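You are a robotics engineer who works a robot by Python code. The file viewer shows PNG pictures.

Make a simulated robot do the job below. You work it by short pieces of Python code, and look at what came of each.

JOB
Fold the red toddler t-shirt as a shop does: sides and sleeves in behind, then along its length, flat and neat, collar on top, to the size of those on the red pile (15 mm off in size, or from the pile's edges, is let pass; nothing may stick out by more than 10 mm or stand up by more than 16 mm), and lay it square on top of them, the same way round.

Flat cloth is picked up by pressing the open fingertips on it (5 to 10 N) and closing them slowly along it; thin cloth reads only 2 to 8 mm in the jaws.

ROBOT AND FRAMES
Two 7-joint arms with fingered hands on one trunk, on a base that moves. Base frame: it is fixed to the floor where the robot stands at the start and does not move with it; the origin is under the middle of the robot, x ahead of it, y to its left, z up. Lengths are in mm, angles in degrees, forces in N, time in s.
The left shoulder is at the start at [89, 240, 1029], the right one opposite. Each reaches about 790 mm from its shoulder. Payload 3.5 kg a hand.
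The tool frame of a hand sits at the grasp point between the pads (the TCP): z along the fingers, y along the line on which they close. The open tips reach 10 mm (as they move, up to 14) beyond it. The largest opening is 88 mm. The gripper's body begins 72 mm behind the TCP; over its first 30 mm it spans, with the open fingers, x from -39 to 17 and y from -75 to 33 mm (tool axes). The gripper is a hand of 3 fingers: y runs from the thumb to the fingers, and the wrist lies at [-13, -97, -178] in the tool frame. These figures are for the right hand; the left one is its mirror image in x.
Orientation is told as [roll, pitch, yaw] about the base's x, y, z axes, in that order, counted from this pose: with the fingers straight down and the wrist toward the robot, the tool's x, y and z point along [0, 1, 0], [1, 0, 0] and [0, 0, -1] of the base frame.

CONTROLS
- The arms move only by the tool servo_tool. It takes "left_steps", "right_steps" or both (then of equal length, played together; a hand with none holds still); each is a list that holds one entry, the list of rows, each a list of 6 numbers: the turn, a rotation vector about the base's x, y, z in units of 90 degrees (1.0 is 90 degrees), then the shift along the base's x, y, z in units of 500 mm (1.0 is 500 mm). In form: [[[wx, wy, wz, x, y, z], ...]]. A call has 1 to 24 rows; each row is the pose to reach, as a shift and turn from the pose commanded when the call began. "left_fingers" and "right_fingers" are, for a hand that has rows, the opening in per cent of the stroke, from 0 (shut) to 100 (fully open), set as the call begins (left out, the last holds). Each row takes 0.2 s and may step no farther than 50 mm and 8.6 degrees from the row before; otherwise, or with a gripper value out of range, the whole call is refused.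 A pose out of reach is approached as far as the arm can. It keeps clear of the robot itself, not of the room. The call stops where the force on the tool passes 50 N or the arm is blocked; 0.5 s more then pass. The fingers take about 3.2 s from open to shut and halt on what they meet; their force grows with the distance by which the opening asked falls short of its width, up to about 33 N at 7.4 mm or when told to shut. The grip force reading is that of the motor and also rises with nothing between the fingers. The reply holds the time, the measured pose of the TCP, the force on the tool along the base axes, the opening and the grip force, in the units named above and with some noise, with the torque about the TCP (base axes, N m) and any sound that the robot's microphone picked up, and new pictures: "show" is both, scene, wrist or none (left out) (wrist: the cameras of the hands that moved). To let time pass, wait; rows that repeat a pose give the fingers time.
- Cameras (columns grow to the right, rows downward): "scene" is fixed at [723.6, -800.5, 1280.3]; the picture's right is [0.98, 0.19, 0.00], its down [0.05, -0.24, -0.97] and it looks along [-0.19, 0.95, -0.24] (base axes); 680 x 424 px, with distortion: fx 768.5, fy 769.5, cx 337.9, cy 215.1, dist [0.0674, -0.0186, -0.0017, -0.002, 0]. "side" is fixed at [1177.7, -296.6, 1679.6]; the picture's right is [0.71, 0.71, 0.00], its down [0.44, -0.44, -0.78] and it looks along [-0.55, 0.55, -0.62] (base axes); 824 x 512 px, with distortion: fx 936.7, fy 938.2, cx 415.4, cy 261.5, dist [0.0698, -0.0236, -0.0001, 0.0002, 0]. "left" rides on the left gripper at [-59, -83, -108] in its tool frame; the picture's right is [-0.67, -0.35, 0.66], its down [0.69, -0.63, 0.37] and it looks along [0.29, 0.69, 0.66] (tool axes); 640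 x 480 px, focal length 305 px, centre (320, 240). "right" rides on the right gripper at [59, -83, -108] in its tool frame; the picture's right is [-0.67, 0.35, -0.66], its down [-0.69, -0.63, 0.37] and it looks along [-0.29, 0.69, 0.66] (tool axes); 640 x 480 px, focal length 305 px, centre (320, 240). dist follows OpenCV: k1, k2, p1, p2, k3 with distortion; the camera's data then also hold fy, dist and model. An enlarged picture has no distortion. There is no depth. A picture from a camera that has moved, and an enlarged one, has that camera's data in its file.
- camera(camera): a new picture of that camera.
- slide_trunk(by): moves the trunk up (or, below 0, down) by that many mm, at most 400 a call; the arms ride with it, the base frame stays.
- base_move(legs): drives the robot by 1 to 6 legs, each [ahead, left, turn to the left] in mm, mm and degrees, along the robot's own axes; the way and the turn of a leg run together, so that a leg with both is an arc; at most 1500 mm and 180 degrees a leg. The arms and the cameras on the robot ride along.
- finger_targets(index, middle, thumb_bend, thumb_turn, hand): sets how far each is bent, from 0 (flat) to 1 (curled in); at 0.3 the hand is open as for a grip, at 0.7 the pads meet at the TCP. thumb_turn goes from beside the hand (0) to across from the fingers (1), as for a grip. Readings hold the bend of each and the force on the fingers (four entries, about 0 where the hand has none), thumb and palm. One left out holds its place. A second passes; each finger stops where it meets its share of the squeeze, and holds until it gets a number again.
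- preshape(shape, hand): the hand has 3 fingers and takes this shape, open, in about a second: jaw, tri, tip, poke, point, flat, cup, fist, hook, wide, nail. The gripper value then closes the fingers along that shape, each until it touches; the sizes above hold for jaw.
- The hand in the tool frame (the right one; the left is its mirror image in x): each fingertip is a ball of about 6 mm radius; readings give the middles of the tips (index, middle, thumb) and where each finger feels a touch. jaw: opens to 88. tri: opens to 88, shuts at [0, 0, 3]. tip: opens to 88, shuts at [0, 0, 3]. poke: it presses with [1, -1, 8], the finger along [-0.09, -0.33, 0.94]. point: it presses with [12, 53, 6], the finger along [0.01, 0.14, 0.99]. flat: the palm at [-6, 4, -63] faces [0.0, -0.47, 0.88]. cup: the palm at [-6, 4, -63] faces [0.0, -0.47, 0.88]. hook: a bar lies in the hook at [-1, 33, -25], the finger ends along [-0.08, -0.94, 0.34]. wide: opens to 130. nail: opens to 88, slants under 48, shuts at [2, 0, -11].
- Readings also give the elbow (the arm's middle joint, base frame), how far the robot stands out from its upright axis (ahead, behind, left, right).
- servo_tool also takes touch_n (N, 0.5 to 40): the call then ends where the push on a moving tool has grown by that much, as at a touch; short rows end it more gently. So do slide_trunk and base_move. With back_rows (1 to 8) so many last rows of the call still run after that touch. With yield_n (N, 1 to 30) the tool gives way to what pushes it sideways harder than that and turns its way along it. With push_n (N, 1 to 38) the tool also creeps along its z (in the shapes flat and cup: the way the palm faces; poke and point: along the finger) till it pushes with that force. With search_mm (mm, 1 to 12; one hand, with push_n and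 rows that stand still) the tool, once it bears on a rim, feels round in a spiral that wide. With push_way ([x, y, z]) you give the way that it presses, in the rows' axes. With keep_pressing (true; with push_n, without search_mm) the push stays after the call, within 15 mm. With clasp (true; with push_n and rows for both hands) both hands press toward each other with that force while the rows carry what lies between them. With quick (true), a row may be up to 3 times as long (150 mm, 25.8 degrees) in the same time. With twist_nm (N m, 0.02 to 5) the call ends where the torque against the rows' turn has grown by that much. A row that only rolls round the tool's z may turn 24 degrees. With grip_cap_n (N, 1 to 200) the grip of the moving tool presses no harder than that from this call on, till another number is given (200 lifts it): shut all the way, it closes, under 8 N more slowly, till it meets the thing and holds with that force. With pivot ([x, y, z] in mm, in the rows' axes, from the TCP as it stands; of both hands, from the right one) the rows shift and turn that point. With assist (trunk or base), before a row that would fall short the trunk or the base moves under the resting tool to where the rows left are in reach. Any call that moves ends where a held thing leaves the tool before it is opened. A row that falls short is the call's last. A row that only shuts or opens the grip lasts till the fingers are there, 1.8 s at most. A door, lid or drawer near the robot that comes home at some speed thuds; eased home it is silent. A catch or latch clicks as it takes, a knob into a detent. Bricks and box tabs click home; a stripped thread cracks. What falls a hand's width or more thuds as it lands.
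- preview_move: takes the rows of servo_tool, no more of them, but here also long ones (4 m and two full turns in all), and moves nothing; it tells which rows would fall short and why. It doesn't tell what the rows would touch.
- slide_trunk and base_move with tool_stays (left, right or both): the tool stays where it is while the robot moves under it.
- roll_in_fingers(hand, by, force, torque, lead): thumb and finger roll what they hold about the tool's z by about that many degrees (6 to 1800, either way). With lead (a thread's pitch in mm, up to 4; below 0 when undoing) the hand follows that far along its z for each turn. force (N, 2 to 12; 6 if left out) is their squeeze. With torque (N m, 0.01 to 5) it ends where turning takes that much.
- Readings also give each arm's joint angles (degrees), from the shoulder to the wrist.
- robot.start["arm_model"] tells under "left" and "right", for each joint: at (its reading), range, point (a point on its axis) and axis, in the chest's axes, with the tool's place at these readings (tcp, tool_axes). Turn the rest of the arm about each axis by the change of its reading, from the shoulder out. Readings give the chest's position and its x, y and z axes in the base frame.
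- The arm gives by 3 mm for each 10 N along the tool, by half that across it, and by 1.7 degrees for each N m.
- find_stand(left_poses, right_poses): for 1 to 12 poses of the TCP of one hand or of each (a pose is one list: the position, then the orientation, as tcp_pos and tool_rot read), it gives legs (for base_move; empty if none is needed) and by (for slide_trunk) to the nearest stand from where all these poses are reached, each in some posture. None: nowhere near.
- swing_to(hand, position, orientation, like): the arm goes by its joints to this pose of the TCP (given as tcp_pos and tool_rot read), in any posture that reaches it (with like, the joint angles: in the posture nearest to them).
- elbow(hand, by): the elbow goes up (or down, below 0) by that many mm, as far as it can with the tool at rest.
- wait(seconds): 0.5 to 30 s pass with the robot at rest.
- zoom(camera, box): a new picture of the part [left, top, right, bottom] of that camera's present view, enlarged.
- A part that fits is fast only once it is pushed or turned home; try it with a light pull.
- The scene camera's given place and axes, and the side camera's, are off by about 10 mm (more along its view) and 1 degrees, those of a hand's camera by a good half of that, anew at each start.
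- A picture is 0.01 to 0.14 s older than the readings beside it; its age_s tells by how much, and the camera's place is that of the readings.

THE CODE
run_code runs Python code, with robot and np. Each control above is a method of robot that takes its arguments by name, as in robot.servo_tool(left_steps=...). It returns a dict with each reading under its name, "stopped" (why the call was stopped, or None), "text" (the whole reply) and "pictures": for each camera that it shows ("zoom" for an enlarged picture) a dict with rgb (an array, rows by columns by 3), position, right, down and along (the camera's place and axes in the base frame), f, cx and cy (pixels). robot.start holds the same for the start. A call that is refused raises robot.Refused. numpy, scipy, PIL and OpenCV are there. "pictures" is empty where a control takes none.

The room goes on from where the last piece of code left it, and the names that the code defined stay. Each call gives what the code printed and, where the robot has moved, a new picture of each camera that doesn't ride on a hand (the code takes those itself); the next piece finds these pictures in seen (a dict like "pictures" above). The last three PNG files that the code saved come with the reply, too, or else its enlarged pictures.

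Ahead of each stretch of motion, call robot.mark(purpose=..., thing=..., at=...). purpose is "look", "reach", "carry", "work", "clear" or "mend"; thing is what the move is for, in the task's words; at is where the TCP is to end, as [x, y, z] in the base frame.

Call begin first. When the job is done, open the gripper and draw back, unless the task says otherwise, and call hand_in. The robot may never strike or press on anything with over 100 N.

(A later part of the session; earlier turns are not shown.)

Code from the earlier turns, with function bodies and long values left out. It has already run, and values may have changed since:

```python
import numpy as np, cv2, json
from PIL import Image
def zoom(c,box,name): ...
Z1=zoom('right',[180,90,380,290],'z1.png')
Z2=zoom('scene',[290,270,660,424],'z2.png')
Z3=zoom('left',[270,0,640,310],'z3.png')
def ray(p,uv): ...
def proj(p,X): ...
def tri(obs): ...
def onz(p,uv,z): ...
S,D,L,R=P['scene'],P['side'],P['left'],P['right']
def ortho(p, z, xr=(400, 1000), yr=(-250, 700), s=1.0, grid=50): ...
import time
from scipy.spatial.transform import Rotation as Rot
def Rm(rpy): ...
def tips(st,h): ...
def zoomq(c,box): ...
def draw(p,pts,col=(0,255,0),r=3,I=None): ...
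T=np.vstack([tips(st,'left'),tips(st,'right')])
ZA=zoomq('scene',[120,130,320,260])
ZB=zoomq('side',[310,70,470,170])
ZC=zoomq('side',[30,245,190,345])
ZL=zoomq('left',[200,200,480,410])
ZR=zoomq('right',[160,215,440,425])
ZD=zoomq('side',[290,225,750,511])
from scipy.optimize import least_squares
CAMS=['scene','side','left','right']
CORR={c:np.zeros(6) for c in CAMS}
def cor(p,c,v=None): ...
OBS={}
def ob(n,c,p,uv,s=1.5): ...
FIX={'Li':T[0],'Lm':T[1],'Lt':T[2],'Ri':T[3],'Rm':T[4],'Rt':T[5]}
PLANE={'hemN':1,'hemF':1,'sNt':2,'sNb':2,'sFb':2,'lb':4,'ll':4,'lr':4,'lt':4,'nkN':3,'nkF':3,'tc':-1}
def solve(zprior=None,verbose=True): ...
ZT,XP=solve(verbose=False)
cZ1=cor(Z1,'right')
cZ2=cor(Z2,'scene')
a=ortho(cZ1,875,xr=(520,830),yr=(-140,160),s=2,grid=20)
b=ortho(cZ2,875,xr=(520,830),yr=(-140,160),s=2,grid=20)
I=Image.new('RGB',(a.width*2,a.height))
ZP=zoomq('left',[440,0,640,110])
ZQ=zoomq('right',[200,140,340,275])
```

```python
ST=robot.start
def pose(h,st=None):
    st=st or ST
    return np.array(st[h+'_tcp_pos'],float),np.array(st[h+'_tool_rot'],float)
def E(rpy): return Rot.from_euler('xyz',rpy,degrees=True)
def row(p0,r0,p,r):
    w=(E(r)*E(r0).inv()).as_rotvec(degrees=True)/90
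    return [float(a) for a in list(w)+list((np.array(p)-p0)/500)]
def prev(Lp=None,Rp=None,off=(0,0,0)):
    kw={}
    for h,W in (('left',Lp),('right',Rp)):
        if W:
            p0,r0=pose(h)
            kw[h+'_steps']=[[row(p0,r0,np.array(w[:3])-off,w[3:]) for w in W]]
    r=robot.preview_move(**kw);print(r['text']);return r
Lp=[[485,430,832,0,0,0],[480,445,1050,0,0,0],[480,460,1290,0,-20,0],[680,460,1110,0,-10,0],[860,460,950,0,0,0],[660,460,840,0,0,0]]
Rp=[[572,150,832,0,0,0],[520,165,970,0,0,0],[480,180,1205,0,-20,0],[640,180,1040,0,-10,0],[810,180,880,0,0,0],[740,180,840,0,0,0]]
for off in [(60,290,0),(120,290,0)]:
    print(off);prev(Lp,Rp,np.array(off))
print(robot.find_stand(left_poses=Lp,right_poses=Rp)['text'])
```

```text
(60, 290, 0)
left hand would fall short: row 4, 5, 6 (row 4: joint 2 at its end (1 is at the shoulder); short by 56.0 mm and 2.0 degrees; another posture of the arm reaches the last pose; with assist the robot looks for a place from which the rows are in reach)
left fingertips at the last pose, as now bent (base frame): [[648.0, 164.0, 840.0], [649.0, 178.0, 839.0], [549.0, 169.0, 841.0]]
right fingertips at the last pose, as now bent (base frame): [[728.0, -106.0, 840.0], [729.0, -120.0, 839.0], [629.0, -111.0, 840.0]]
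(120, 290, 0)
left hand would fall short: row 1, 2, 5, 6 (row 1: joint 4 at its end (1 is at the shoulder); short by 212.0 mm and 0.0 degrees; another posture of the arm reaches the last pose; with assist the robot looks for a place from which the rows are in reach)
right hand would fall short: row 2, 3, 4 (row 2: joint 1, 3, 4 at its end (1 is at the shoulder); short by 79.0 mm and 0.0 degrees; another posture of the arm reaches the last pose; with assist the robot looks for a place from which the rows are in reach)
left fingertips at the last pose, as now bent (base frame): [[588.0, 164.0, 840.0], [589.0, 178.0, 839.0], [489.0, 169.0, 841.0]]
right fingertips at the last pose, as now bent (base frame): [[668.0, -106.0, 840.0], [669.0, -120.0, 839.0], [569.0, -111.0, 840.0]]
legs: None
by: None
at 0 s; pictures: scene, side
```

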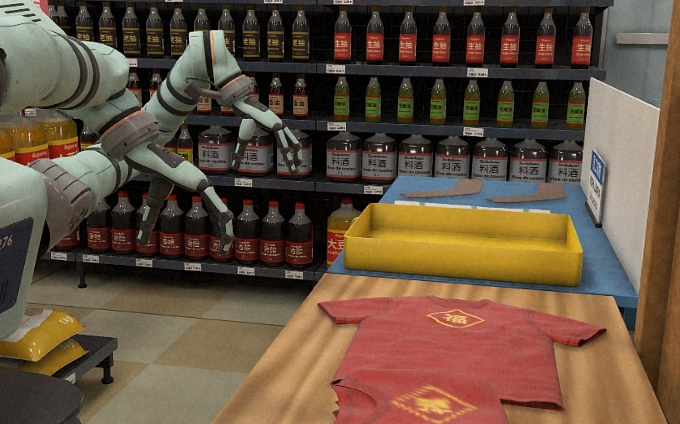

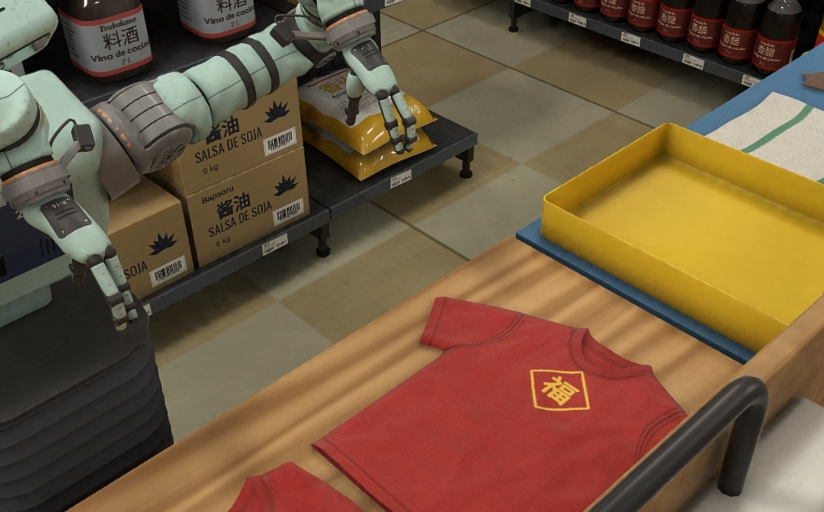

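```python
AM=robot.start['arm_model']
def rodr(a,t):
    K=np.array([[0,-a[2],a[1]],[a[2],0,-a[0]],[-a[1],a[0],0]]);return np.eye(3)+np.sin(t)*K+(1-np.cos(t))*K@K
for h in AM:
    m=AM[h];m['A']=np.array(m['axis']);m['A']/=np.linalg.norm(m['A'],axis=1)[:,None];m['Pn']=np.array(m['point']);m['rg']=np.array(m['range'])
def fk(h,q,chest):
    m=AM[h];Rc=chest[1].copy();t=chest[0].copy();ax=[];pt=[]
    for i in range(7):
        ax.append(Rc@m['A'][i]);pt.append(Rc@m['Pn'][i]+t)
        Ri=rodr(m['A'][i],np.radians(q[i]-m['at'][i]))
        t=t+Rc@(m['Pn'][i]-Ri@m['Pn'][i]);Rc=Rc@Ri
    return Rc@np.array(m['tcp'])+t,Rc@np.array(m['tool_axes']).T,np.array(ax),np.array(pt)
def chest_of(st): return np.array(st['chest position'],float),np.array(st['chest axes'],float).T
def ik(h,p,rpy,q0,chest,it=60,center=0.0):
    m=AM[h];q=np.array(q0,float);Rt=Rm(rpy);lo,hi=m['rg'].T
    for k in range(it):
        x,Rx,ax,pt=fk(h,q,chest)
        e=np.concatenate([p-x,200*Rot.from_matrix(Rt@Rx.T).as_rotvec()])
        J=np.concatenate([np.cross(ax,x-pt).T,200*ax.T])
        Jp=J.T@np.linalg.inv(J@J.T+100*np.eye(6))
        mar=np.minimum(q-lo,hi-q);g=np.where(mar<30,(30-mar)/30,0)*np.sign((lo+hi)/2-q)
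        dq=Jp@e+(np.eye(7)-np.linalg.pinv(J)@J)@g*0.08*(k<it-6)
        n=np.abs(dq).max()
        if n>0.3:dq*=0.3/n
        q=np.clip(q+np.degrees(dq),lo,hi)
    x,Rx,ax,pt=fk(h,q,chest)
    return q,np.linalg.norm(p-x)+200*np.linalg.norm(Rot.from_matrix(Rt@Rx.T).as_rotvec()),np.minimum(q-lo,hi-q).min(),pt[3]
CH0=chest_of(robot.start)
for h in AM:
    x,Rx,ax,pt=fk(h,AM[h]['at'],CH0);print(h,x.round(1),pt.round(0))
rng=np.random.default_rng(0)
def sols(h,w,chest,n=30):
    out=[]
    for i in range(n):
        lo,hi=AM[h]['rg'].T
        q,e,mar,el=ik(h,np.array(w[:3],float),w[3:],rng.uniform(lo,hi),chest)
        if e<2 and not any(np.abs(q-o[0]).max()<25 for o in out): out.append((q,mar,el))
    return out
for dz in (0,200):
  ch=(CH0[0]+[60,290,dz],CH0[1])
  for h,w in (('left',[600,440,832,0,0,0]),('right',[600,150,832,0,0,0])):
    print(dz,h)
    for q,mar,el in sols(h,w,ch): print('  ',q.round(0),round(mar),el.round(0))
for w in Lp: print(w,robot.find_stand(left_poses=[w])['text'].replace('\n',' '))
```

```text
left [ 376.5  410.6 1067.6] [[  94.  173. 1026.]
 [  89.  240. 1029.]
 [  82.  330. 1034.]
 [  86.  540. 1067.]
 [ 154.  520. 1132.]
 [ 279.  424. 1245.]
 [ 312.  424. 1201.]]
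right [ 401.2   -1.6 1049.3] [[  94. -173. 1026.]
 [ 116. -230. 1055.]
 [ 181. -259. 1110.]
 [ 340. -299. 1246.]
 [ 343. -203. 1253.]
 [ 305.  -14. 1227.]
 [ 338.  -14. 1183.]]
0 left
   [ 110.   67.  -98.  123. -148.   77. -109.] 16 [ 411.  705. 1111.]
   [  48.   -8.    6.  121.   43. -145.   57.] 15 [330. 457. 781.]
   [  52.   30.  -19.  121.   76. -140.   96.] 23 [372. 632. 827.]
   [ 130.   62. -123.  122. -142.   60.  -92.] 22 [ 411.  665. 1180.]
   [ 127.   63. -118.  122.   72.  -63.  119.] 22 [ 411.  675. 1167.]
   [ 48.   2.  -0. 120. 113. 149. 129.] 15 [340. 505. 779.]
0 right
   [  59.   42.  -31.  121.   79. -129.  103.] 23 [391. -91. 876.]
   [  48.   -4.    2.  120.   48. -147.   65.] 17 [335. 106. 779.]
   [  80.   61.  -61.  122.   79. -102.  110.] 22 [ 411. -135. 1000.]
   [ 127.   61. -118.  122.   72.  -64.  120.] 22 [ 416.  -85. 1169.]
   [ 48.   1.  -2. 120. 112. 149. 130.] 15 [341.  79. 780.]
   [ 130.   60. -121.  122. -141.   62.  -92.] 22 [ 416.  -79. 1178.]
200 left
   [ 26.   4.  -9. 103.  21. -91.  44.] 27 [239. 534. 932.]
   [ 26. -10.   3. 103. 142.  88. 157.] 13 [226. 469. 936.]
   [  88.   51. -106.  105.   43.  -66.  126.] 39 [ 440.  669. 1189.]
   [ 59.  50. -68. 105.  43. -79. 102.] 39 [ 376.  699. 1084.]
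   [  37.   32.  -35.  104.  163.   89. -157.] 1 [299. 653. 984.]
   [ 37.  32. -35. 104.  36. -89.  75.] 40 [299. 653. 984.]
200 right
   [ 27.   4. -10. 103.  20. -91.  45.] 27 [241.  48. 933.]
   [ 109.   38. -134.  104.   40.  -55.  149.] 13 [ 475.   -6. 1257.]
   [  38.   31.  -36.  104.  162.   90. -156.] 2 [303. -67. 983.]
   [ 26. -10.   2. 103. 141.  87. 158.] 13 [226. 116. 937.]
   [ 57.  47. -64. 104.  43. -82. 100.] 40 [ 372. -111. 1070.]
   [ 78.  51. -93. 105.  44. -72. 118.] 39 [ 424. -100. 1151.]
   [ 36.  28. -32. 103.  34. -91.  73.] 41 [294. -56. 973.]
[485, 430, 832, 0, 0, 0] legs: [] by: 0.0
[480, 445, 1050, 0, 0, 0] legs: [] by: 0.0
[480, 460, 1290, 0, -20, 0] legs: [] by: 100.0
[680, 460, 1110, 0, -10, 0] legs: [[150.0, 0.0, 0.0]] by: 0.0
[860, 460, 950, 0, 0, 0] legs: [[225.0, 150.0, 0.0]] by: 0.0
[660, 460, 840, 0, 0, 0] legs: [[75.0, 0.0, 0.0]] by: 0.0
at 0 s; pictures: scene, side
```

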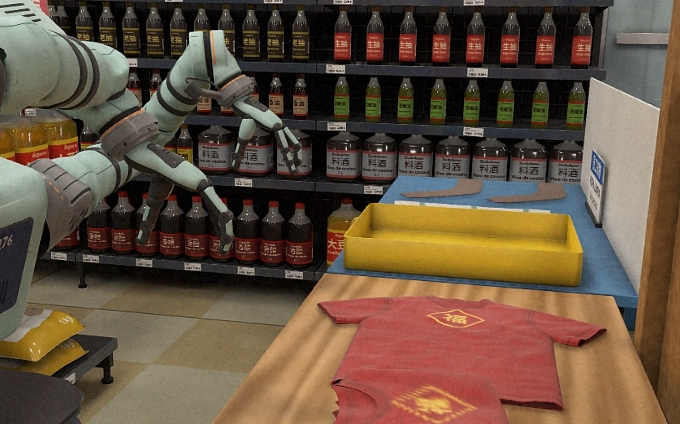

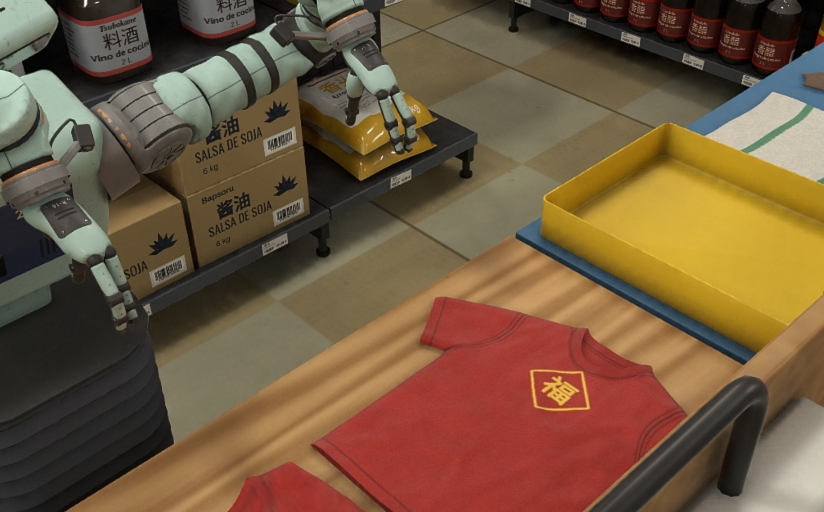

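```python
def dense(W,step=40):
    out=[np.array(W[0],float)]
    for a,b in zip(W[:-1],W[1:]):
        a=np.array(a,float);b=np.array(b,float);n=max(1,int(np.ceil(max(np.linalg.norm(b[:3]-a[:3])/step,np.abs(b[3:]-a[3:]).max()/8))))
        out+=[a+(b-a)*(k+1)/n for k in range(n)]
    return out
def track(h,W,ch,q0,show=False):
    q=np.array(q0,float);worst=0;mm=99;Q=[]
    for i,w in enumerate(dense(W)):
        q,e,mar,el=ik(h,w[:3],w[3:],q,ch,it=40 if i==0 else 16)
        worst=max(worst,e);mm=min(mm,mar);Q.append(q)
        if show: print(w.round(0),q.round(0),round(e),round(mar),el.round(0))
    return round(worst),round(mm),Q
NAT=[55,45,-60,104,42,-80,98]
Lp=[[485,430,832,0,0,0],[520,445,1050,0,-10,0],[490,460,1290,0,-35,0],[680,460,1110,0,-30,0],[830,460,960,0,-25,0],[640,460,840,0,0,0],[485,460,832,0,0,0],[620,460,980,0,0,0],[770,460,840,0,0,0]]
Rp=[[572,150,832,0,0,0],[540,165,970,0,-10,0],[490,180,1205,0,-35,0],[640,180,1040,0,-30,0],[810,180,880,0,-25,0],[740,180,840,0,0,0],[570,180,832,0,0,0],[690,180,840,0,0,0]]
for pit in (0,-10):
  for dz in (120,190,260):
    for bx in (60,100,140):
        ch=(CH0[0]+[bx,300,dz],Rot.from_euler('y',pit,degrees=True).as_matrix()@CH0[1])
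        print(pit,dz,bx,track('left',Lp,ch,NAT)[:2],track('right',Rp,ch,NAT)[:2])
```

```text
0 120 60 (20, 0) (62, 0)
0 120 100 (80, 0) (122, 0)
0 120 140 (155, 0) (183, 0)
0 190 60 (76, 0) (123, 0)
0 190 100 (141, 0) (188, 0)
0 190 140 (210, 0) (162, 0)
0 260 60 (136, 0) (114, 0)
0 260 100 (211, 0) (164, 0)
0 260 140 (203, 0) (198, 0)
-10 120 60 (23, 0) (65, 0)
-10 120 100 (83, 0) (125, 0)
-10 120 140 (152, 0) (188, 0)
-10 190 60 (79, 0) (124, 0)
-10 190 100 (145, 0) (188, 0)
-10 190 140 (215, 0) (169, 0)
-10 260 60 (140, 0) (112, 0)
-10 260 100 (216, 0) (163, 0)
-10 260 140 (209, 0) (198, 0)
at 0 s; pictures: none, as the robot has not moved
```

```python
Lp=[[485,430,832,0,0,0],[560,445,1050,0,0,0],[490,460,1290,0,0,0],[680,460,1110,0,-10,0],[820,460,970,0,-20,0],[640,460,840,0,0,0],[485,460,832,0,0,0],[620,460,980,0,0,0],[770,460,840,0,0,0]]
Rp=[[572,150,832,0,0,0],[580,165,970,0,0,0],[500,180,1205,0,0,0],[680,180,1030,0,-10,0],[800,180,885,0,-20,0],[740,180,840,0,0,0],[570,180,832,0,0,0],[690,180,840,0,0,0]]
for pit in (-8,):
  for dz in (60,120,190,260):
    for bx in (40,80,120):
        ch=(CH0[0]+[bx,300,dz],Rot.from_euler('y',pit,degrees=True).as_matrix()@CH0[1])
        print(pit,dz,bx,track('left',Lp,ch,NAT)[:2],track('right',Rp,ch,NAT)[:2])
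ch=(CH0[0]+[80,300,150],Rot.from_euler('y',-8,degrees=True).as_matrix()@CH0[1])
_=track('left',Lp[:6],ch,NAT,True);print();_=track('right',Rp[:6],ch,NAT,True)
```

```text
-8 60 40 (0, 5) (0, 22)
-8 60 80 (30, 0) (0, 13)
-8 60 120 (107, 0) (0, 5)
-8 120 40 (0, 11) (0, 18)
-8 120 80 (0, 3) (0, 10)
-8 120 120 (39, 0) (0, 2)
-8 190 40 (0, 14) (0, 13)
-8 190 80 (0, 6) (0, 5)
-8 190 120 (14, 0) (18, 0)
-8 260 40 (4, 9) (0, 9)
-8 260 80 (0, 2) (0, 1)
-8 260 120 (48, 0) (50, 0)
[485. 430. 832.   0.   0.   0.] [  38.   48.  -64.  134.   45. -112.  118.] 0 10 [340. 726. 999.]
[498. 432. 868.   0.   0.   0.] [  41.   49.  -59.  137.   55. -117.  119.] 0 7 [ 352.  726. 1011.]
[510. 435. 905.   0.   0.   0.] [  44.   49.  -53.  139.   65. -123.  120.] 0 5 [ 367.  725. 1025.]
[522. 438. 941.   0.   0.   0.] [  49.   50.  -48.  139.   75. -128.  122.] 0 5 [ 383.  724. 1044.]
[535. 440. 977.   0.   0.   0.] [  54.   51.  -44.  139.   85. -131.  124.] 0 5 [ 400.  724. 1067.]
[ 548.  442. 1014.    0.    0.    0.] [  59.   53.  -41.  137.   94. -133.  125.] 0 7 [ 414.  723. 1094.]
[ 560.  445. 1050.    0.    0.    0.] [  65.   54.  -39.  134.  102. -134.  125.] 0 10 [ 425.  722. 1122.]
[ 550.  447. 1084.    0.    0.    0.] [  72.   58.  -39.  135.  111. -135.  129.] 0 9 [ 429.  727. 1160.]
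[ 540.  449. 1119.    0.    0.    0.] [  79.   62.  -39.  135.  119. -135.  131.] 0 9 [ 428.  731. 1197.]
[ 530.  451. 1153.    0.    0.    0.] [  86.   65.  -39.  135.  127. -135.  132.] 0 9 [ 423.  734. 1231.]
[ 520.  454. 1187.    0.    0.    0.] [  93.   68.  -39.  133.  134. -135.  132.] 0 11 [ 415.  735. 1263.]
[ 510.  456. 1221.    0.    0.    0.] [ 101.   70.  -41.  130.  140. -134.  131.] 0 14 [ 403.  736. 1294.]
[ 500.  458. 1256.    0.    0.    0.] [ 109.   73.  -45.  127.  145. -133.  129.] 0 17 [ 387.  736. 1324.]
[ 490.  460. 1290.    0.    0.    0.] [ 118.   75.  -50.  123.  149. -133.  126.] 0 15 [ 369.  734. 1351.]
[ 5.170e+02  4.600e+02  1.264e+03  0.000e+00 -1.000e+00  0.000e+00] [ 112.   74.  -49.  124.  140. -129.  122.] 0 20 [ 382.  736. 1330.]
[ 544.  460. 1239.    0.   -3.    0.] [ 104.   72.  -47.  124.  131. -127.  120.] 0 20 [ 397.  736. 1305.]
[ 571.  460. 1213.    0.   -4.    0.] [  97.   69.  -45.  124.  122. -125.  117.] 0 20 [ 410.  735. 1278.]
[ 599.  460. 1187.    0.   -6.    0.] [  90.   66.  -44.  123.  112. -123.  113.] 0 21 [ 421.  732. 1249.]
[ 626.  460. 1161.    0.   -7.    0.] [  84.   63.  -43.  120.  103. -120.  109.] 0 24 [ 430.  728. 1219.]
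[ 653.  460. 1136.    0.   -9.    0.] [  79.   59.  -42.  117.   93. -117.  104.] 0 27 [ 436.  722. 1190.]
[ 680.  460. 1110.    0.  -10.    0.] [  74.   56.  -41.  113.   84. -112.   98.] 0 31 [ 439.  714. 1163.]
[ 708.  460. 1082.    0.  -12.    0.] [  70.   52.  -41.  109.   74. -105.   92.] 0 35 [ 441.  706. 1137.]
[ 736.  460. 1054.    0.  -14.    0.] [ 68.  49. -42. 104.  64. -97.  86.] 0 40 [ 441.  697. 1117.]
[ 764.  460. 1026.    0.  -16.    0.] [ 66.  46. -43.  97.  56. -89.  82.] 0 47 [ 443.  686. 1101.]
[792. 460. 998.   0. -18.   0.] [ 65.  43. -45.  90.  48. -79.  78.] 0 54 [ 445.  674. 1089.]
[820. 460. 970.   0. -20.   0.] [ 65.  39. -47.  81.  41. -70.  75.] 0 62 [ 450.  658. 1079.]
[790. 460. 948.   0. -17.   0.] [ 61.  41. -47.  87.  43. -74.  77.] 0 57 [ 438.  670. 1067.]
[760. 460. 927.   0. -13.   0.] [ 58.  42. -47.  92.  45. -78.  80.] 0 52 [ 426.  680. 1056.]
[730. 460. 905.   0. -10.   0.] [ 55.  43. -48.  97.  47. -82.  83.] 0 47 [ 415.  688. 1046.]
[700. 460. 883.   0.  -7.   0.] [ 52.  44. -48. 101.  48. -85.  85.] 0 43 [ 403.  696. 1036.]
[670. 460. 862.   0.  -3.   0.] [ 49.  45. -49. 104.  49. -87.  87.] 0 40 [ 390.  702. 1027.]
[640. 460. 840.   0.   0.   0.] [ 45.  45. -50. 107.  50. -89.  90.] 0 37 [ 378.  708. 1018.]

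[572. 150. 832.   0.   0.   0.] [ 46.  51. -61. 120.  48. -94. 106.] 0 24 [ 371. -129. 1034.]
[574. 154. 866.   0.   0.   0.] [  49.   52.  -59.  124.   55. -100.  108.] 0 20 [ 381. -130. 1046.]
[576. 158. 901.   0.   0.   0.] [  52.   52.  -56.  126.   63. -106.  110.] 0 18 [ 392. -128. 1061.]
[578. 161. 936.   0.   0.   0.] [  56.   53.  -53.  128.   70. -111.  112.] 0 16 [ 403. -126. 1077.]
[580. 165. 970.   0.   0.   0.] [  61.   53.  -51.  129.   79. -116.  115.] 0 15 [ 416. -122. 1096.]
[ 569.  167. 1004.    0.    0.    0.] [  65.   55.  -50.  132.   88. -122.  121.] 0 12 [ 424. -122. 1119.]
[ 557.  169. 1037.    0.    0.    0.] [  71.   57.  -49.  134.   97. -126.  126.] 0 10 [ 432. -121. 1148.]
[ 546.  171. 1071.    0.    0.    0.] [  78.   58.  -48.  136.  106. -129.  131.] 0 8 [ 437. -120. 1179.]
[ 534.  174. 1104.    0.    0.    0.] [  84.   60.  -48.  136.  115. -130.  134.] 0 8 [ 438. -118. 1212.]
[ 523.  176. 1138.    0.    0.    0.] [  91.   62.  -48.  136.  123. -131.  136.] 0 8 [ 436. -115. 1245.]
[ 511.  178. 1171.    0.    0.    0.] [  98.   63.  -47.  134.  131. -132.  138.] 0 10 [ 431. -112. 1275.]
[ 500.  180. 1205.    0.    0.    0.] [ 106.   65.  -48.  132.  137. -133.  138.] 0 12 [ 421. -109. 1306.]
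[ 5.26e+02  1.80e+02  1.18e+03  0.00e+00 -1.00e+00  0.00e+00] [  98.   62.  -47.  132.  129. -133.  136.] 0 12 [ 434. -108. 1274.]
[ 551.  180. 1155.    0.   -3.    0.] [  91.   59.  -46.  131.  120. -133.  133.] 0 13 [ 443. -106. 1240.]
[ 577.  180. 1130.    0.   -4.    0.] [  84.   56.  -44.  129.  111. -133.  128.] 0 15 [ 450. -102. 1202.]
[ 603.  180. 1105.    0.   -6.    0.] [  77.   52.  -42.  126.  100. -132.  122.] 0 18 [ 452.  -96. 1163.]
[ 629.  180. 1080.    0.   -7.    0.] [  70.   48.  -40.  122.   89. -129.  114.] 0 22 [ 450.  -87. 1126.]
[ 654.  180. 1055.    0.   -9.    0.] [  65.   44.  -38.  118.   78. -123.  105.] 0 26 [ 446.  -79. 1096.]
[ 680.  180. 1030.    0.  -10.    0.] [  62.   41.  -39.  113.   68. -115.   97.] 0 31 [ 441.  -72. 1076.]
[ 704.  180. 1001.    0.  -12.    0.] [  60.   40.  -40.  107.   58. -105.   91.] 0 37 [ 436.  -67. 1060.]
[728. 180. 972.   0. -14.   0.] [ 59.  38. -43. 101.  49. -95.  87.] 0 43 [ 433.  -62. 1050.]
[752. 180. 943.   0. -16.   0.] [ 58.  36. -45.  95.  41. -85.  84.] 0 49 [ 432.  -54. 1042.]
[776. 180. 914.   0. -18.   0.] [ 58.  34. -48.  86.  34. -76.  82.] 0 57 [ 434.  -43. 1036.]
[800. 180. 885.   0. -20.   0.] [ 59.  31. -50.  77.  26. -66.  81.] 0 54 [ 437.  -27. 1032.]
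[780. 180. 870.   0. -13.   0.] [ 58.  31. -50.  78.  35. -70.  79.] 0 54 [ 436.  -29. 1031.]
[760. 180. 855.   0.  -7.   0.] [ 58.  31. -50.  79.  42. -75.  77.] 0 54 [ 434.  -30. 1029.]
[740. 180. 840.   0.   0.   0.] [ 58.  31. -49.  78.  50. -80.  76.] 0 54 [ 434.  -29. 1027.]
at 0 s; pictures: none, as the robot has not moved
```

```python
def brief(r):
    global ST
    ST=r
    print('t',r['t'],'stopped:',r['stopped'])
    for h in ('left','right'):
        print(h,r[h+'_tcp_pos'],r[h+'_tool_rot'],'F',r[h+'_contact_force'],'w',r[h+'_width'],'g',r[h+'_gripper_force'],'ff',r[h+'_finger forces'],'q',np.round(r[h+'_joint angles']))
    known=('t:','left_','right_','trunk travel','robot x','stands out','chest ')
    for l in r['text'].split('\n'):
        if not l.startswith(known): print('  >',l)
t0=time.time()
robot.mark(purpose='reach',thing='red toddler t-shirt',at=[485,430,835])
r=robot.slide_trunk(by=170);brief(r);print(r['chest position'],r['chest axes'],r['stands out'],time.time()-t0)
bx=float(np.clip(125-r['chest position'][0],50,130))
r=robot.base_move(legs=[[bx,300,0]]);brief(r);print(r['chest position'],r['robot x, y, heading'],time.time()-t0)
P1={c:robot.camera(camera=c)['pictures'][c] for c in ('left','right')}
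for c in P1: Image.fromarray(P1[c]['rgb']).save(c+'.png')
```

```text
t 2.6 stopped: None
left [381.2, 413.0, 1233.5] [-0.2, 0.0, 0.0] F [0.7, -1.2, -0.1] w 87.7 g 0.1 ff [0.0, 0.1, 0.1, 0.1, 0.0, 0.0] q [-13. 100.  48. 113. 126. -97.  58.]
right [406.1, 0.2, 1215.5] [-0.2, 0.1, -0.1] F [-0.3, 0.2, 0.8] w 87.7 g 0.0 ff [0.0, 0.0, 0.0, 0.1, 0.0, 0.1] q [ 132.   47.  -90.  114. -117.   93. -112.]
[-6.1, 2.0, 1217.6] [[0.9974, -0.0001, -0.0727], [0.0, 1.0, -0.0016], [0.0727, 0.0016, 0.9974]] [470.0, 230.0, 600.0, 350.0] 3.2017416954040527
t 5.3 stopped: None
left [508.8, 714.9, 1233.5] [-0.4, -0.1, 0.2] F [-0.1, -0.7, 0.3] w 87.7 g 0.1 ff [0.0, 0.1, 0.0, 0.0, 0.0, 0.0] q [-13. 100.  49. 114. 126. -98.  58.]
right [534.7, 303.0, 1216.4] [-0.1, 0.5, 0.0] F [0.6, -0.2, 0.6] w 87.7 g 0.1 ff [0.0, 0.0, 0.0, 0.0, 0.1, 0.0] q [ 132.   47.  -90.  114. -116.   93. -112.]
[123.4, 303.2, 1217.6] [133.1, 303.3, 0.1] 6.8892388343811035
at 5 s; pictures: scene, side, left.png, right.png
```

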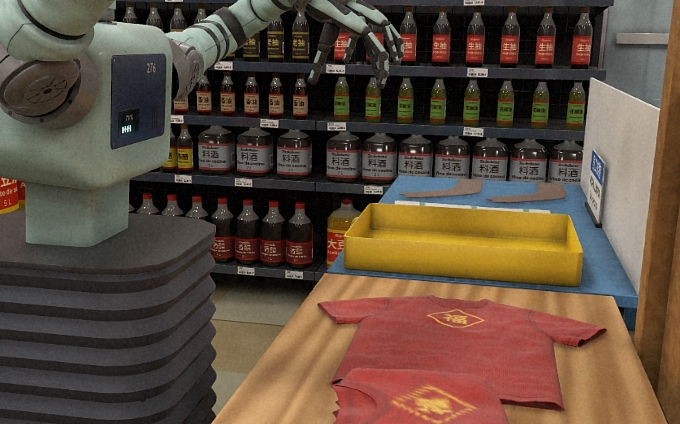

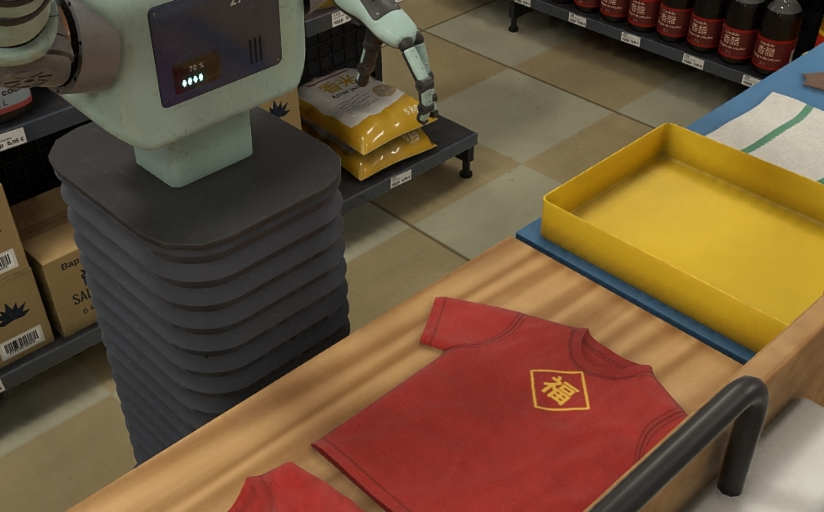

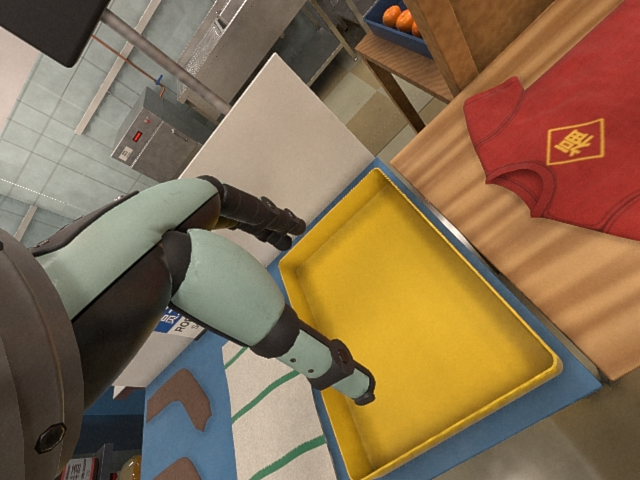

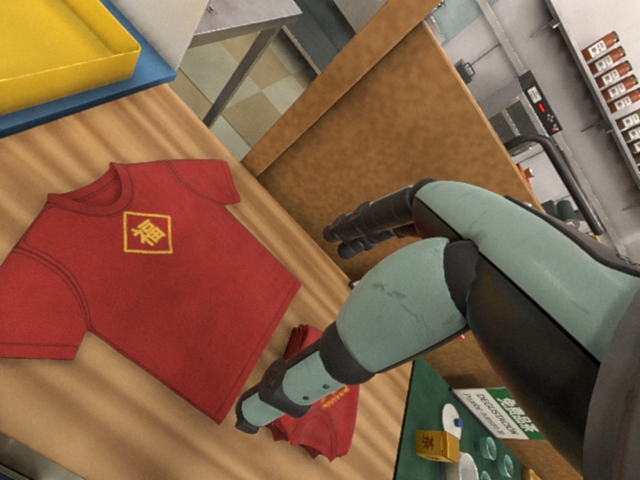

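```python
ZR1=zoomq('right',[0,140,400,440]);Image.fromarray(ZR1['rgb']).save('a.png')
ZL1=zoomq('left',[400,65,640,245]);Image.fromarray(ZL1['rgb']).save('b.png')
for n,X in XP.items(): print(n,proj(cor(ZR1,'right'),X).round(0),proj(cor(ZL1,'left'),X).round(0),proj(cor(P1['left'],'left'),X).round(0))
```

```text
hemN [357. 451.] [1560. -186.] [985.  -5.]
hemF [487. 228.] [ 675. -244.] [653. -27.]
sNt [-56. 349.] [974. 506.] [765. 255.]
sNb [126. 352.] [1028.  288.] [785. 173.]
sFb [387.  98.] [316.  29.] [518.  76.]
lb [277. 181.] [545. 144.] [604. 119.]
ll [205. 179.] [546. 240.] [605. 155.]
lr [273. 123.] [402. 173.] [551. 130.]
lt [202. 118.] [399. 263.] [549. 164.]
nkN [83. 90.] [357. 401.] [534. 215.]
nkF [181.  36.] [232. 311.] [487. 182.]
tc [-482.  183.] [578. 834.] [617. 378.]
pc [471. 486.] [2013. -644.] [1155. -177.]
at 5 s; pictures: a.png, b.png
```

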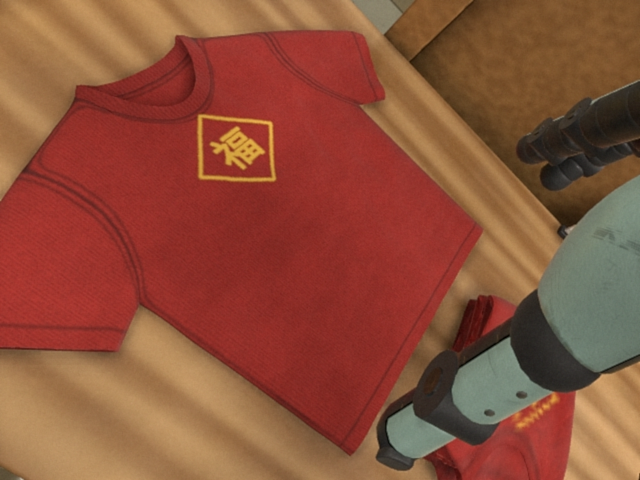

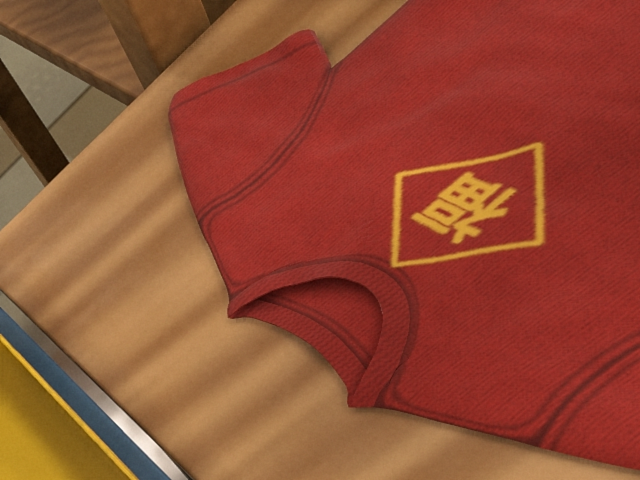

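```python
for n,uv in dict(hemN=(351,455),hemF=(483,230),sNb=(119,350),sFb=(384,98),lb=(274,179),ll=(201,178),lr=(271,122),lt=(200,117),nkN=(77,86),nkF=(177,36)).items(): ob(n,'right',ZR1,uv,1.5)
for n,uv in dict(sFb=(313,31),lb=(540,145),ll=(541,242),lr=(398,175),lt=(394,264),nkN=(349,405),nkF=(229,317)).items(): ob(n,'left',ZL1,uv,2)
ob('sFt','right',ZR1,(362,34),2.5);ob('sFt','left',ZL1,(170,100),3);ob('sFt','scene',Z2,(583,237),2)
PLANE.pop('lb');PLANE['sFt']=3
ZT,XP=solve()
ch=chest_of(ST)
Lp=[[485,430,900,0,0,0],[485,430,832,0,0,0],[560,445,1050,0,0,0],[490,460,1290,0,0,0],[680,460,1110,0,-10,0],[820,460,970,0,-20,0],[640,460,840,0,0,0]]
Rp=[[572,150,900,0,0,0],[572,150,832,0,0,0],[580,165,970,0,0,0],[500,180,1205,0,0,0],[680,180,1030,0,-10,0],[800,180,885,0,-20,0],[740,180,840,0,0,0]]
a=track('left',Lp,ch,NAT);b=track('right',Rp,ch,NAT);print(a[:2],b[:2],a[2][0].round(),b[2][0].round())
a=track('left',Lp,ch,ST['left_joint angles']);b=track('right',Rp,ch,ST['right_joint angles']);print(a[:2],b[:2],a[2][0].round(),b[2][0].round())
print('direct');a=track('left',[ST['left_tcp_pos']+[0,0,0]]+Lp,ch,ST['left_joint angles']);b=track('right',[ST['right_tcp_pos']+[0,0,0]]+Rp,ch,ST['right_joint angles']);print(a[:2],b[:2]);print(np.round(a[2][::3]));print(np.round(b[2][::3]))
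```

```text
cost 23.45644061577363 zt 822.477281477939
scene [ 0.7   0.58 -0.66  7.08  0.33  1.01]
side [ 0.77 -0.66  0.31  1.65  0.07  2.53]
left [ -0.53   0.46  -0.49   1.69  -0.72 -10.7 ]
right [ 0.65  0.32 -0.37  1.68 -0.5   0.85]
hemN [549.1 139.  822.7]
hemF [850.  131.2 823.8]
sNt [466.4 436.9 825.2]
sNb [517.7 353.9 825.2]
sFb [890.9 347.7 824.6]
lb [703.8 367.8 829. ]
ll [658.7 413.9 828.4]
lr [750.7 413.  828.4]
lt [705.3 458.9 827. ]
nkN [655.7 536.5 823. ]
nkF [756.9 535.1 823.7]
tc [440.2 628.1 820.8]
pc [569.3  36.1 871.9]
sFt [943.6 429.7 824.5]
(0, 8) (0, 9) [  40.   48.  -63.  136.   55. -116.  120.] [ 47.  52. -61. 121.  55. -96. 106.]
(401, 0) (63, 0) [-66. 147.  52. 135.  48. -77. 159.] [  99.   50. -123.  121. -164.   66.  -76.]
direct
(401, 0) (63, 0)
[[-13. 101.  48. 113. 125. -96.  57.]
 [-19. 105.  38. 132. 106. -77.  72.]
 [-38. 130.  37. 140.  73. -56. 105.]
 [-66. 147.  53. 137.  54. -69. 139.]
 [-66. 147.  48. 134.  42. -79. 166.]
 [-66. 147.  53. 131.  49. -71. 152.]
 [-66. 147.  67. 126.  73. -68. 123.]
 [-49. 147.  67. 126.  97. -69. 109.]
 [-37. 141.  75. 124. 121. -82. 100.]
 [-37. 140.  80. 118. 126. -89.  97.]
 [-46. 147.  69. 113. 102. -69.  96.]
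 [-64. 147.  71. 102.  80. -59.  99.]
 [-66. 147.  60.  90.  54. -45. 115.]
 [-66. 147.  52.  87.  35. -42. 138.]
 [-66. 147.  48.  98.  37. -45. 142.]]
[[ 132.   46.  -90.  113. -117.   92. -112.]
 [ 120.   51.  -98.  125. -132.   85. -100.]
 [ 112.   51. -113.  128. -149.   74.  -86.]
 [  99.   50. -123.  121. -164.   66.  -75.]
 [ 100.   42. -131.  116. -164.   62.  -64.]
 [ 111.   52. -122.  124. -154.   64.  -81.]
 [ 126.   61. -119.  134. -137.   67.  -90.]
 [ 142.   68. -113.  136. -116.   73. -105.]
 [ 136.   65. -113.  131. -123.   71. -103.]
 [ 123.   56. -118.  120. -140.   63.  -92.]
 [ 110.   46. -120.  103. -154.   56.  -83.]
 [  96.   33. -123.   78. -164.   47.  -71.]
 [  92.   28. -124.   68. -145.   37.  -82.]]
at 5 s; pictures: none, as the robot has not moved
```

```python
robot.mark(purpose='reach',thing='red toddler t-shirt, near hem corner',at=[572,156,830])
r=robot.swing_to(hand='right',position=[572,156,945],orientation=[0,0,0],like=[56,52,-55,128,72,-112,112]);brief(r)
robot.mark(purpose='reach',thing='red toddler t-shirt, near sleeve',at=[490,434,830])
r=robot.swing_to(hand='left',position=[505,436,925],orientation=[0,0,0],like=[48,50,-56,139,72,-124,122]);brief(r)
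def hc(save=True):
    Q={c:robot.camera(camera=c)['pictures'][c] for c in ('left','right')}
    if save:
        for c in Q: Image.fromarray(Q[c]['rgb']).save(c+'.png')
    return Q
P2=hc()
for c in P2: draw(cor(P2[c],c),np.array(list(XP.values()))).save(c+'.png')
print(r['chest position'])
```

```text
t 9.6 stopped: None
left [507.9, 712.7, 1234.4] [-0.3, -0.1, 0.1] F [0.1, -1.3, 0.4] w 87.7 g 0.0 ff [0.1, 0.1, 0.1, 0.0, 0.0, 0.1] q [-13. 100.  49. 114. 126. -98.  58.]
right [571.8, 155.9, 945.0] [-0.2, 0.0, -0.1] F [-1.5, 0.3, 0.1] w 87.7 g 0.0 ff [0.1, 0.0, 0.1, 0.0, 0.0, 0.0] q [  50.   51.  -55.  125.   64. -106.  108.]
t 12.4 stopped: None
left [505.9, 436.1, 923.2] [-0.2, 0.2, -0.1] F [-0.5, 0.2, -0.3] w 87.7 g 0.1 ff [0.0, 0.0, 0.0, 0.0, 0.0, 0.1] q [  40.   49.  -56.  135.   60. -116.  117.]
right [572.1, 155.4, 945.0] [-0.1, 0.0, -0.1] F [0.9, -0.5, -0.2] w 87.7 g 0.1 ff [0.1, 0.1, 0.1, 0.0, 0.0, 0.1] q [  50.   51.  -55.  125.   64. -106.  108.]
[123.1, 299.7, 1218.0]
at 12 s; pictures: scene, side, left.png, right.png
```

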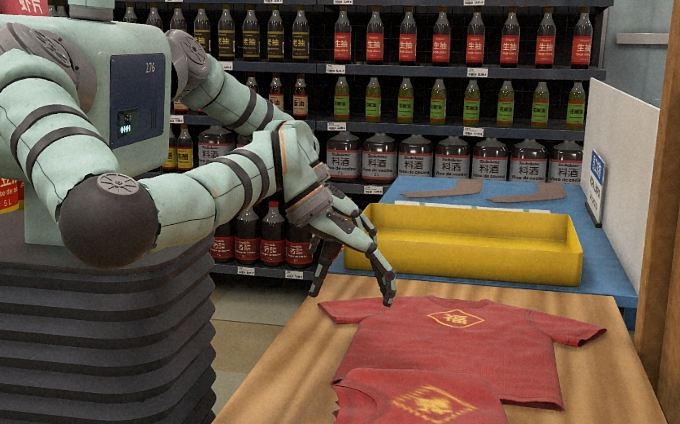

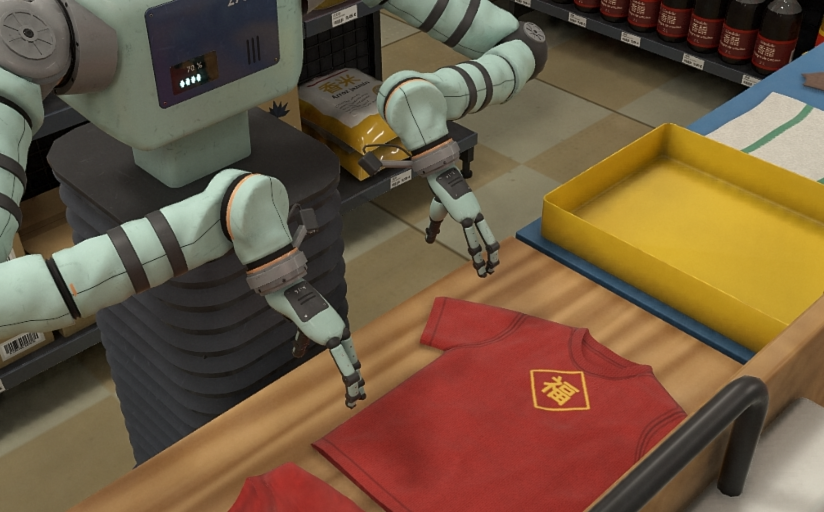

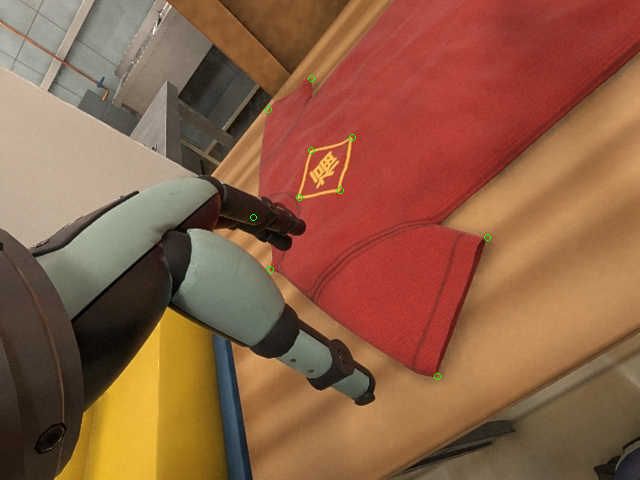

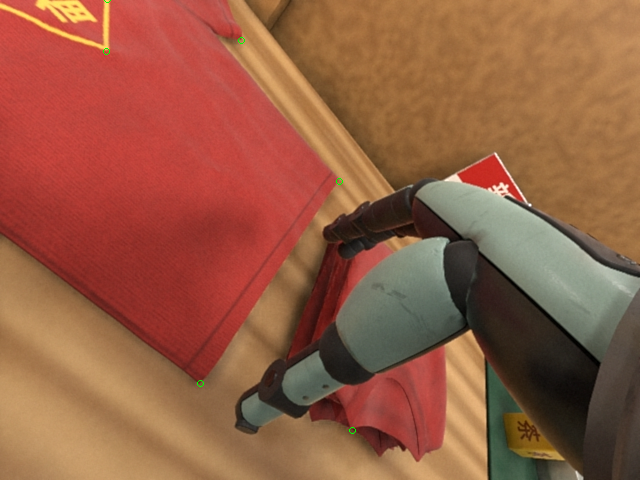

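```python
for n,uv in dict(sNt=(436,375),sNb=(488,239),lb=(352,138),ll=(341,190),lr=(311,150),lt=(300,197)).items(): ob(n,'left',P2['left'],uv,1.5)
for n,uv in dict(hemN=(199,381),hemF=(337,181),lb=(106,48)).items(): ob(n,'right',P2['right'],uv,1.5)
from scipy.interpolate import CubicSpline, PchipInterpolator
from scipy.spatial.transform import Slerp
def mkrows(WL=None,WR=None,step=40,ang=7.0,n=None,hold=0,ease=True,base=None):
    """waypoints [x,y,z,r,p,y] for each hand (same count) -> list of chunks of absolute poses"""
    H={h:np.array([np.concatenate((base or {}).get(h,pose(h)))]+[list(w) for w in W],float) for h,W in (('left',WL),('right',WR)) if W}
    seg=np.max([np.maximum(np.linalg.norm(np.diff(A[:,:3],axis=0),axis=1)/step,
          [(E(b[3:])*E(a[3:]).inv()).magnitude()*180/np.pi/ang for a,b in zip(A[:-1],A[1:])]) for A in H.values()],axis=0)
    s=np.concatenate([[0],np.cumsum(np.maximum(seg,1e-3))])
    N=n or max(1,int(np.ceil(s[-1]*(1.2 if ease else 1))))
    u=np.arange(1,N+1)/N
    if ease and N>3:
        v=np.minimum(1,np.minimum(np.arange(1,N+1),np.arange(N,0,-1))/2.5);u=np.cumsum(v)/v.sum()
    out={}
    for h,A in H.items():
        f=PchipInterpolator(s,A) if len(A)>2 else (lambda t,A=A:A[0]+np.outer(t/s[-1],A[1]-A[0]))
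        B=f(u*s[-1]);out[h]=np.vstack([B]+[B[-1:]]*hold)
    return out
def play(out,fl=None,fr=None,preview=False,**kw):
    N=len(next(iter(out.values())));k=0;base={h:pose(h) for h in out}
    nch=int(np.ceil(N/24));sz=int(np.ceil(N/nch))
    while k<N:
        a=dict(kw)
        for h,B in out.items():
            a[h+'_steps']=[[row(*base[h],w[:3],w[3:]) for w in B[k:k+sz]]]
        if preview:
            print(robot.preview_move(**{x:a[x] for x in a if x.endswith('steps')})['text'])
        else:
            if fl is not None and k==0:a['left_fingers']=fl
            if fr is not None and k==0:a['right_fingers']=fr
            r=robot.servo_tool(**a);brief(r)
            if r['stopped']: return r
            base={h:(B[min(k+sz,N)-1][:3],B[min(k+sz,N)-1][3:]) for h,B in out.items()}
        k+=sz
    return None if preview else r
def mv(WL=None,WR=None,fl=None,fr=None,step=40,ang=7.0,n=None,hold=0,preview=False,**kw):
    return play(mkrows(WL,WR,step,ang,n,hold),fl,fr,preview,**kw)
def still(hands,n,fl=None,fr=None,**kw):
    a=dict(kw)
    for h in hands:a[h+'_steps']=[[[0.0]*6]*n]
    if fl is not None:a['left_fingers']=fl
    if fr is not None:a['right_fingers']=fr
    r=robot.servo_tool(**a);brief(r);return r
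t0=time.time()
robot.mark(purpose='reach',thing='red toddler t-shirt, near sleeve and hem corner',at=[490,434,835])
r=mv([[489,434,846,0,0,0]],[[571.5,156,846,0,0,0]],fl=33,fr=33,step=16)
print(r['left_fingertips'],r['right_fingertips'])
r=still(['left','right'],10,push_n=6)
print(r['left_fingertips'],r['right_fingertips'],time.time()-t0)
print(r['text'])
def look():
    Q=hc(False)
    a=zoomq('left',[200,170,460,365]);b=zoomq('right',[180,170,440,365])
    Image.fromarray(np.hstack([a['rgb'],b['rgb']])).save('tips.png')
    Image.fromarray(np.hstack([Q['left']['rgb'],Q['right']['rgb']])).save('hands.png')
    return Q
Q=look()
```

```text
t 15.1 stopped: None
left [488.6, 433.9, 847.8] [-0.1, -0.2, -0.1] F [0.2, 0.2, 1.1] w 27.5 g 0.1 ff [0.0, 0.0, 0.0, 0.1, 0.0, 0.0] q [  34.   47.  -65.  129.   41. -104.  113.]
right [571.8, 155.5, 846.3] [-0.1, 0.0, -0.2] F [0.5, 0.6, 1.7] w 27.2 g 0.0 ff [0.1, 0.0, 0.1, 0.0, 0.1, 0.0] q [ 41.  46. -61. 115.  45. -92. 102.]
  > left joints allow a turn about the tool's z of: [70.0, -70.0]
  > right joints allow a turn about the tool's z of: [60.0, -60.0]
[[-4.5, 20.5, 4.1], [8.9, 21.5, 4.9], [0.2, -21.5, 2.8]] [[4.7, 20.7, 4.0], [-8.2, 21.1, 3.6], [-0.2, -20.7, 3.0]]
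t 17.6 stopped: None
left [488.4, 433.8, 835.3] [-0.1, -0.2, -0.1] F [0.6, -1.1, 1.2] w 27.5 g 0.1 ff [0.1, 0.1, 0.0, 0.0, 0.0, 0.0] q [  33.   46.  -66.  127.   39. -102.  112.]
right [571.2, 155.7, 837.5] [-0.1, 0.0, -0.1] F [0.3, 0.3, 0.6] w 27.2 g 0.0 ff [0.0, 0.0, 0.0, 0.0, 0.0, 0.1] q [ 40.  46. -62. 114.  43. -90. 102.]
  > left joints allow a turn about the tool's z of: [70.0, -70.0]
  > right joints allow a turn about the tool's z of: [80.0, -60.0]
[[-4.5, 20.5, 4.1], [8.9, 21.5, 4.9], [0.2, -21.5, 2.8]] [[4.7, 20.7, 4.0], [-8.2, 21.1, 3.6], [-0.2, -20.7, 3.0]] 16.998959064483643
t: 17.6
left_tcp_pos: [488.4, 433.8, 835.3]
left_tool_rot: [-0.1, -0.2, -0.1]
left_contact_force: [0.6, -1.1, 1.2]
left_mean force: [0.18, -0.35, 1.02]
left_ft_torque: [0.27, 0.18, 0.07]
left_width: 27.5
left_gripper_force: 0.1
left_shape: jaw
left_bend: [0.57, 0.56, 0.57, 1.0]
left_finger forces: [0.1, 0.1, 0.0, 0.0, 0.0, 0.0]
left_fingertips: [[-4.5, 20.5, 4.1], [8.9, 21.5, 4.9], [0.2, -21.5, 2.8]]
left_joint angles: [32.9, 46.5, -65.8, 127.4, 38.6, -102.0, 112.5]
left_elbow: [317.1, 725.0, 1029.0]
right_tcp_pos: [571.2, 155.7, 837.5]
right_tool_rot: [-0.1, 0.0, -0.1]
right_contact_force: [0.3, 0.3, 0.6]
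right_mean force: [0.5, 0.51, 1.41]
right_ft_torque: [0.02, 0.3, 0.05]
right_width: 27.2
right_gripper_force: 0.0
right_shape: jaw
right_bend: [0.57, 0.57, 0.57, 1.0]
right_finger forces: [0.0, 0.0, 0.0, 0.0, 0.0, 0.1]
right_fingertips: [[4.7, 20.7, 4.0], [-8.2, 21.1, 3.6], [-0.2, -20.7, 3.0]]
right_joint angles: [40.2, 45.9, -61.9, 113.8, 43.4, -90.3, 102.1]
right_elbow: [352.0, -116.0, 1049.0]
left joints allow a turn about the tool's z of: [70.0, -70.0]
right joints allow a turn about the tool's z of: [80.0, -60.0]
trunk travel left (down, up): [-293.0, 161.0]
robot x, y, heading: [133.1, 303.2, 0.1]
stands out: [490.0, 250.0, 490.0, 480.0]
chest position: [123.3, 299.6, 1217.2]
chest axes: [[0.9973, 0.0028, -0.0729], [-0.0028, 1.0, -0.0001], [0.0729, 0.0003, 0.9973]]
at 18 s; pictures: scene, side, tips.png, hands.png
```

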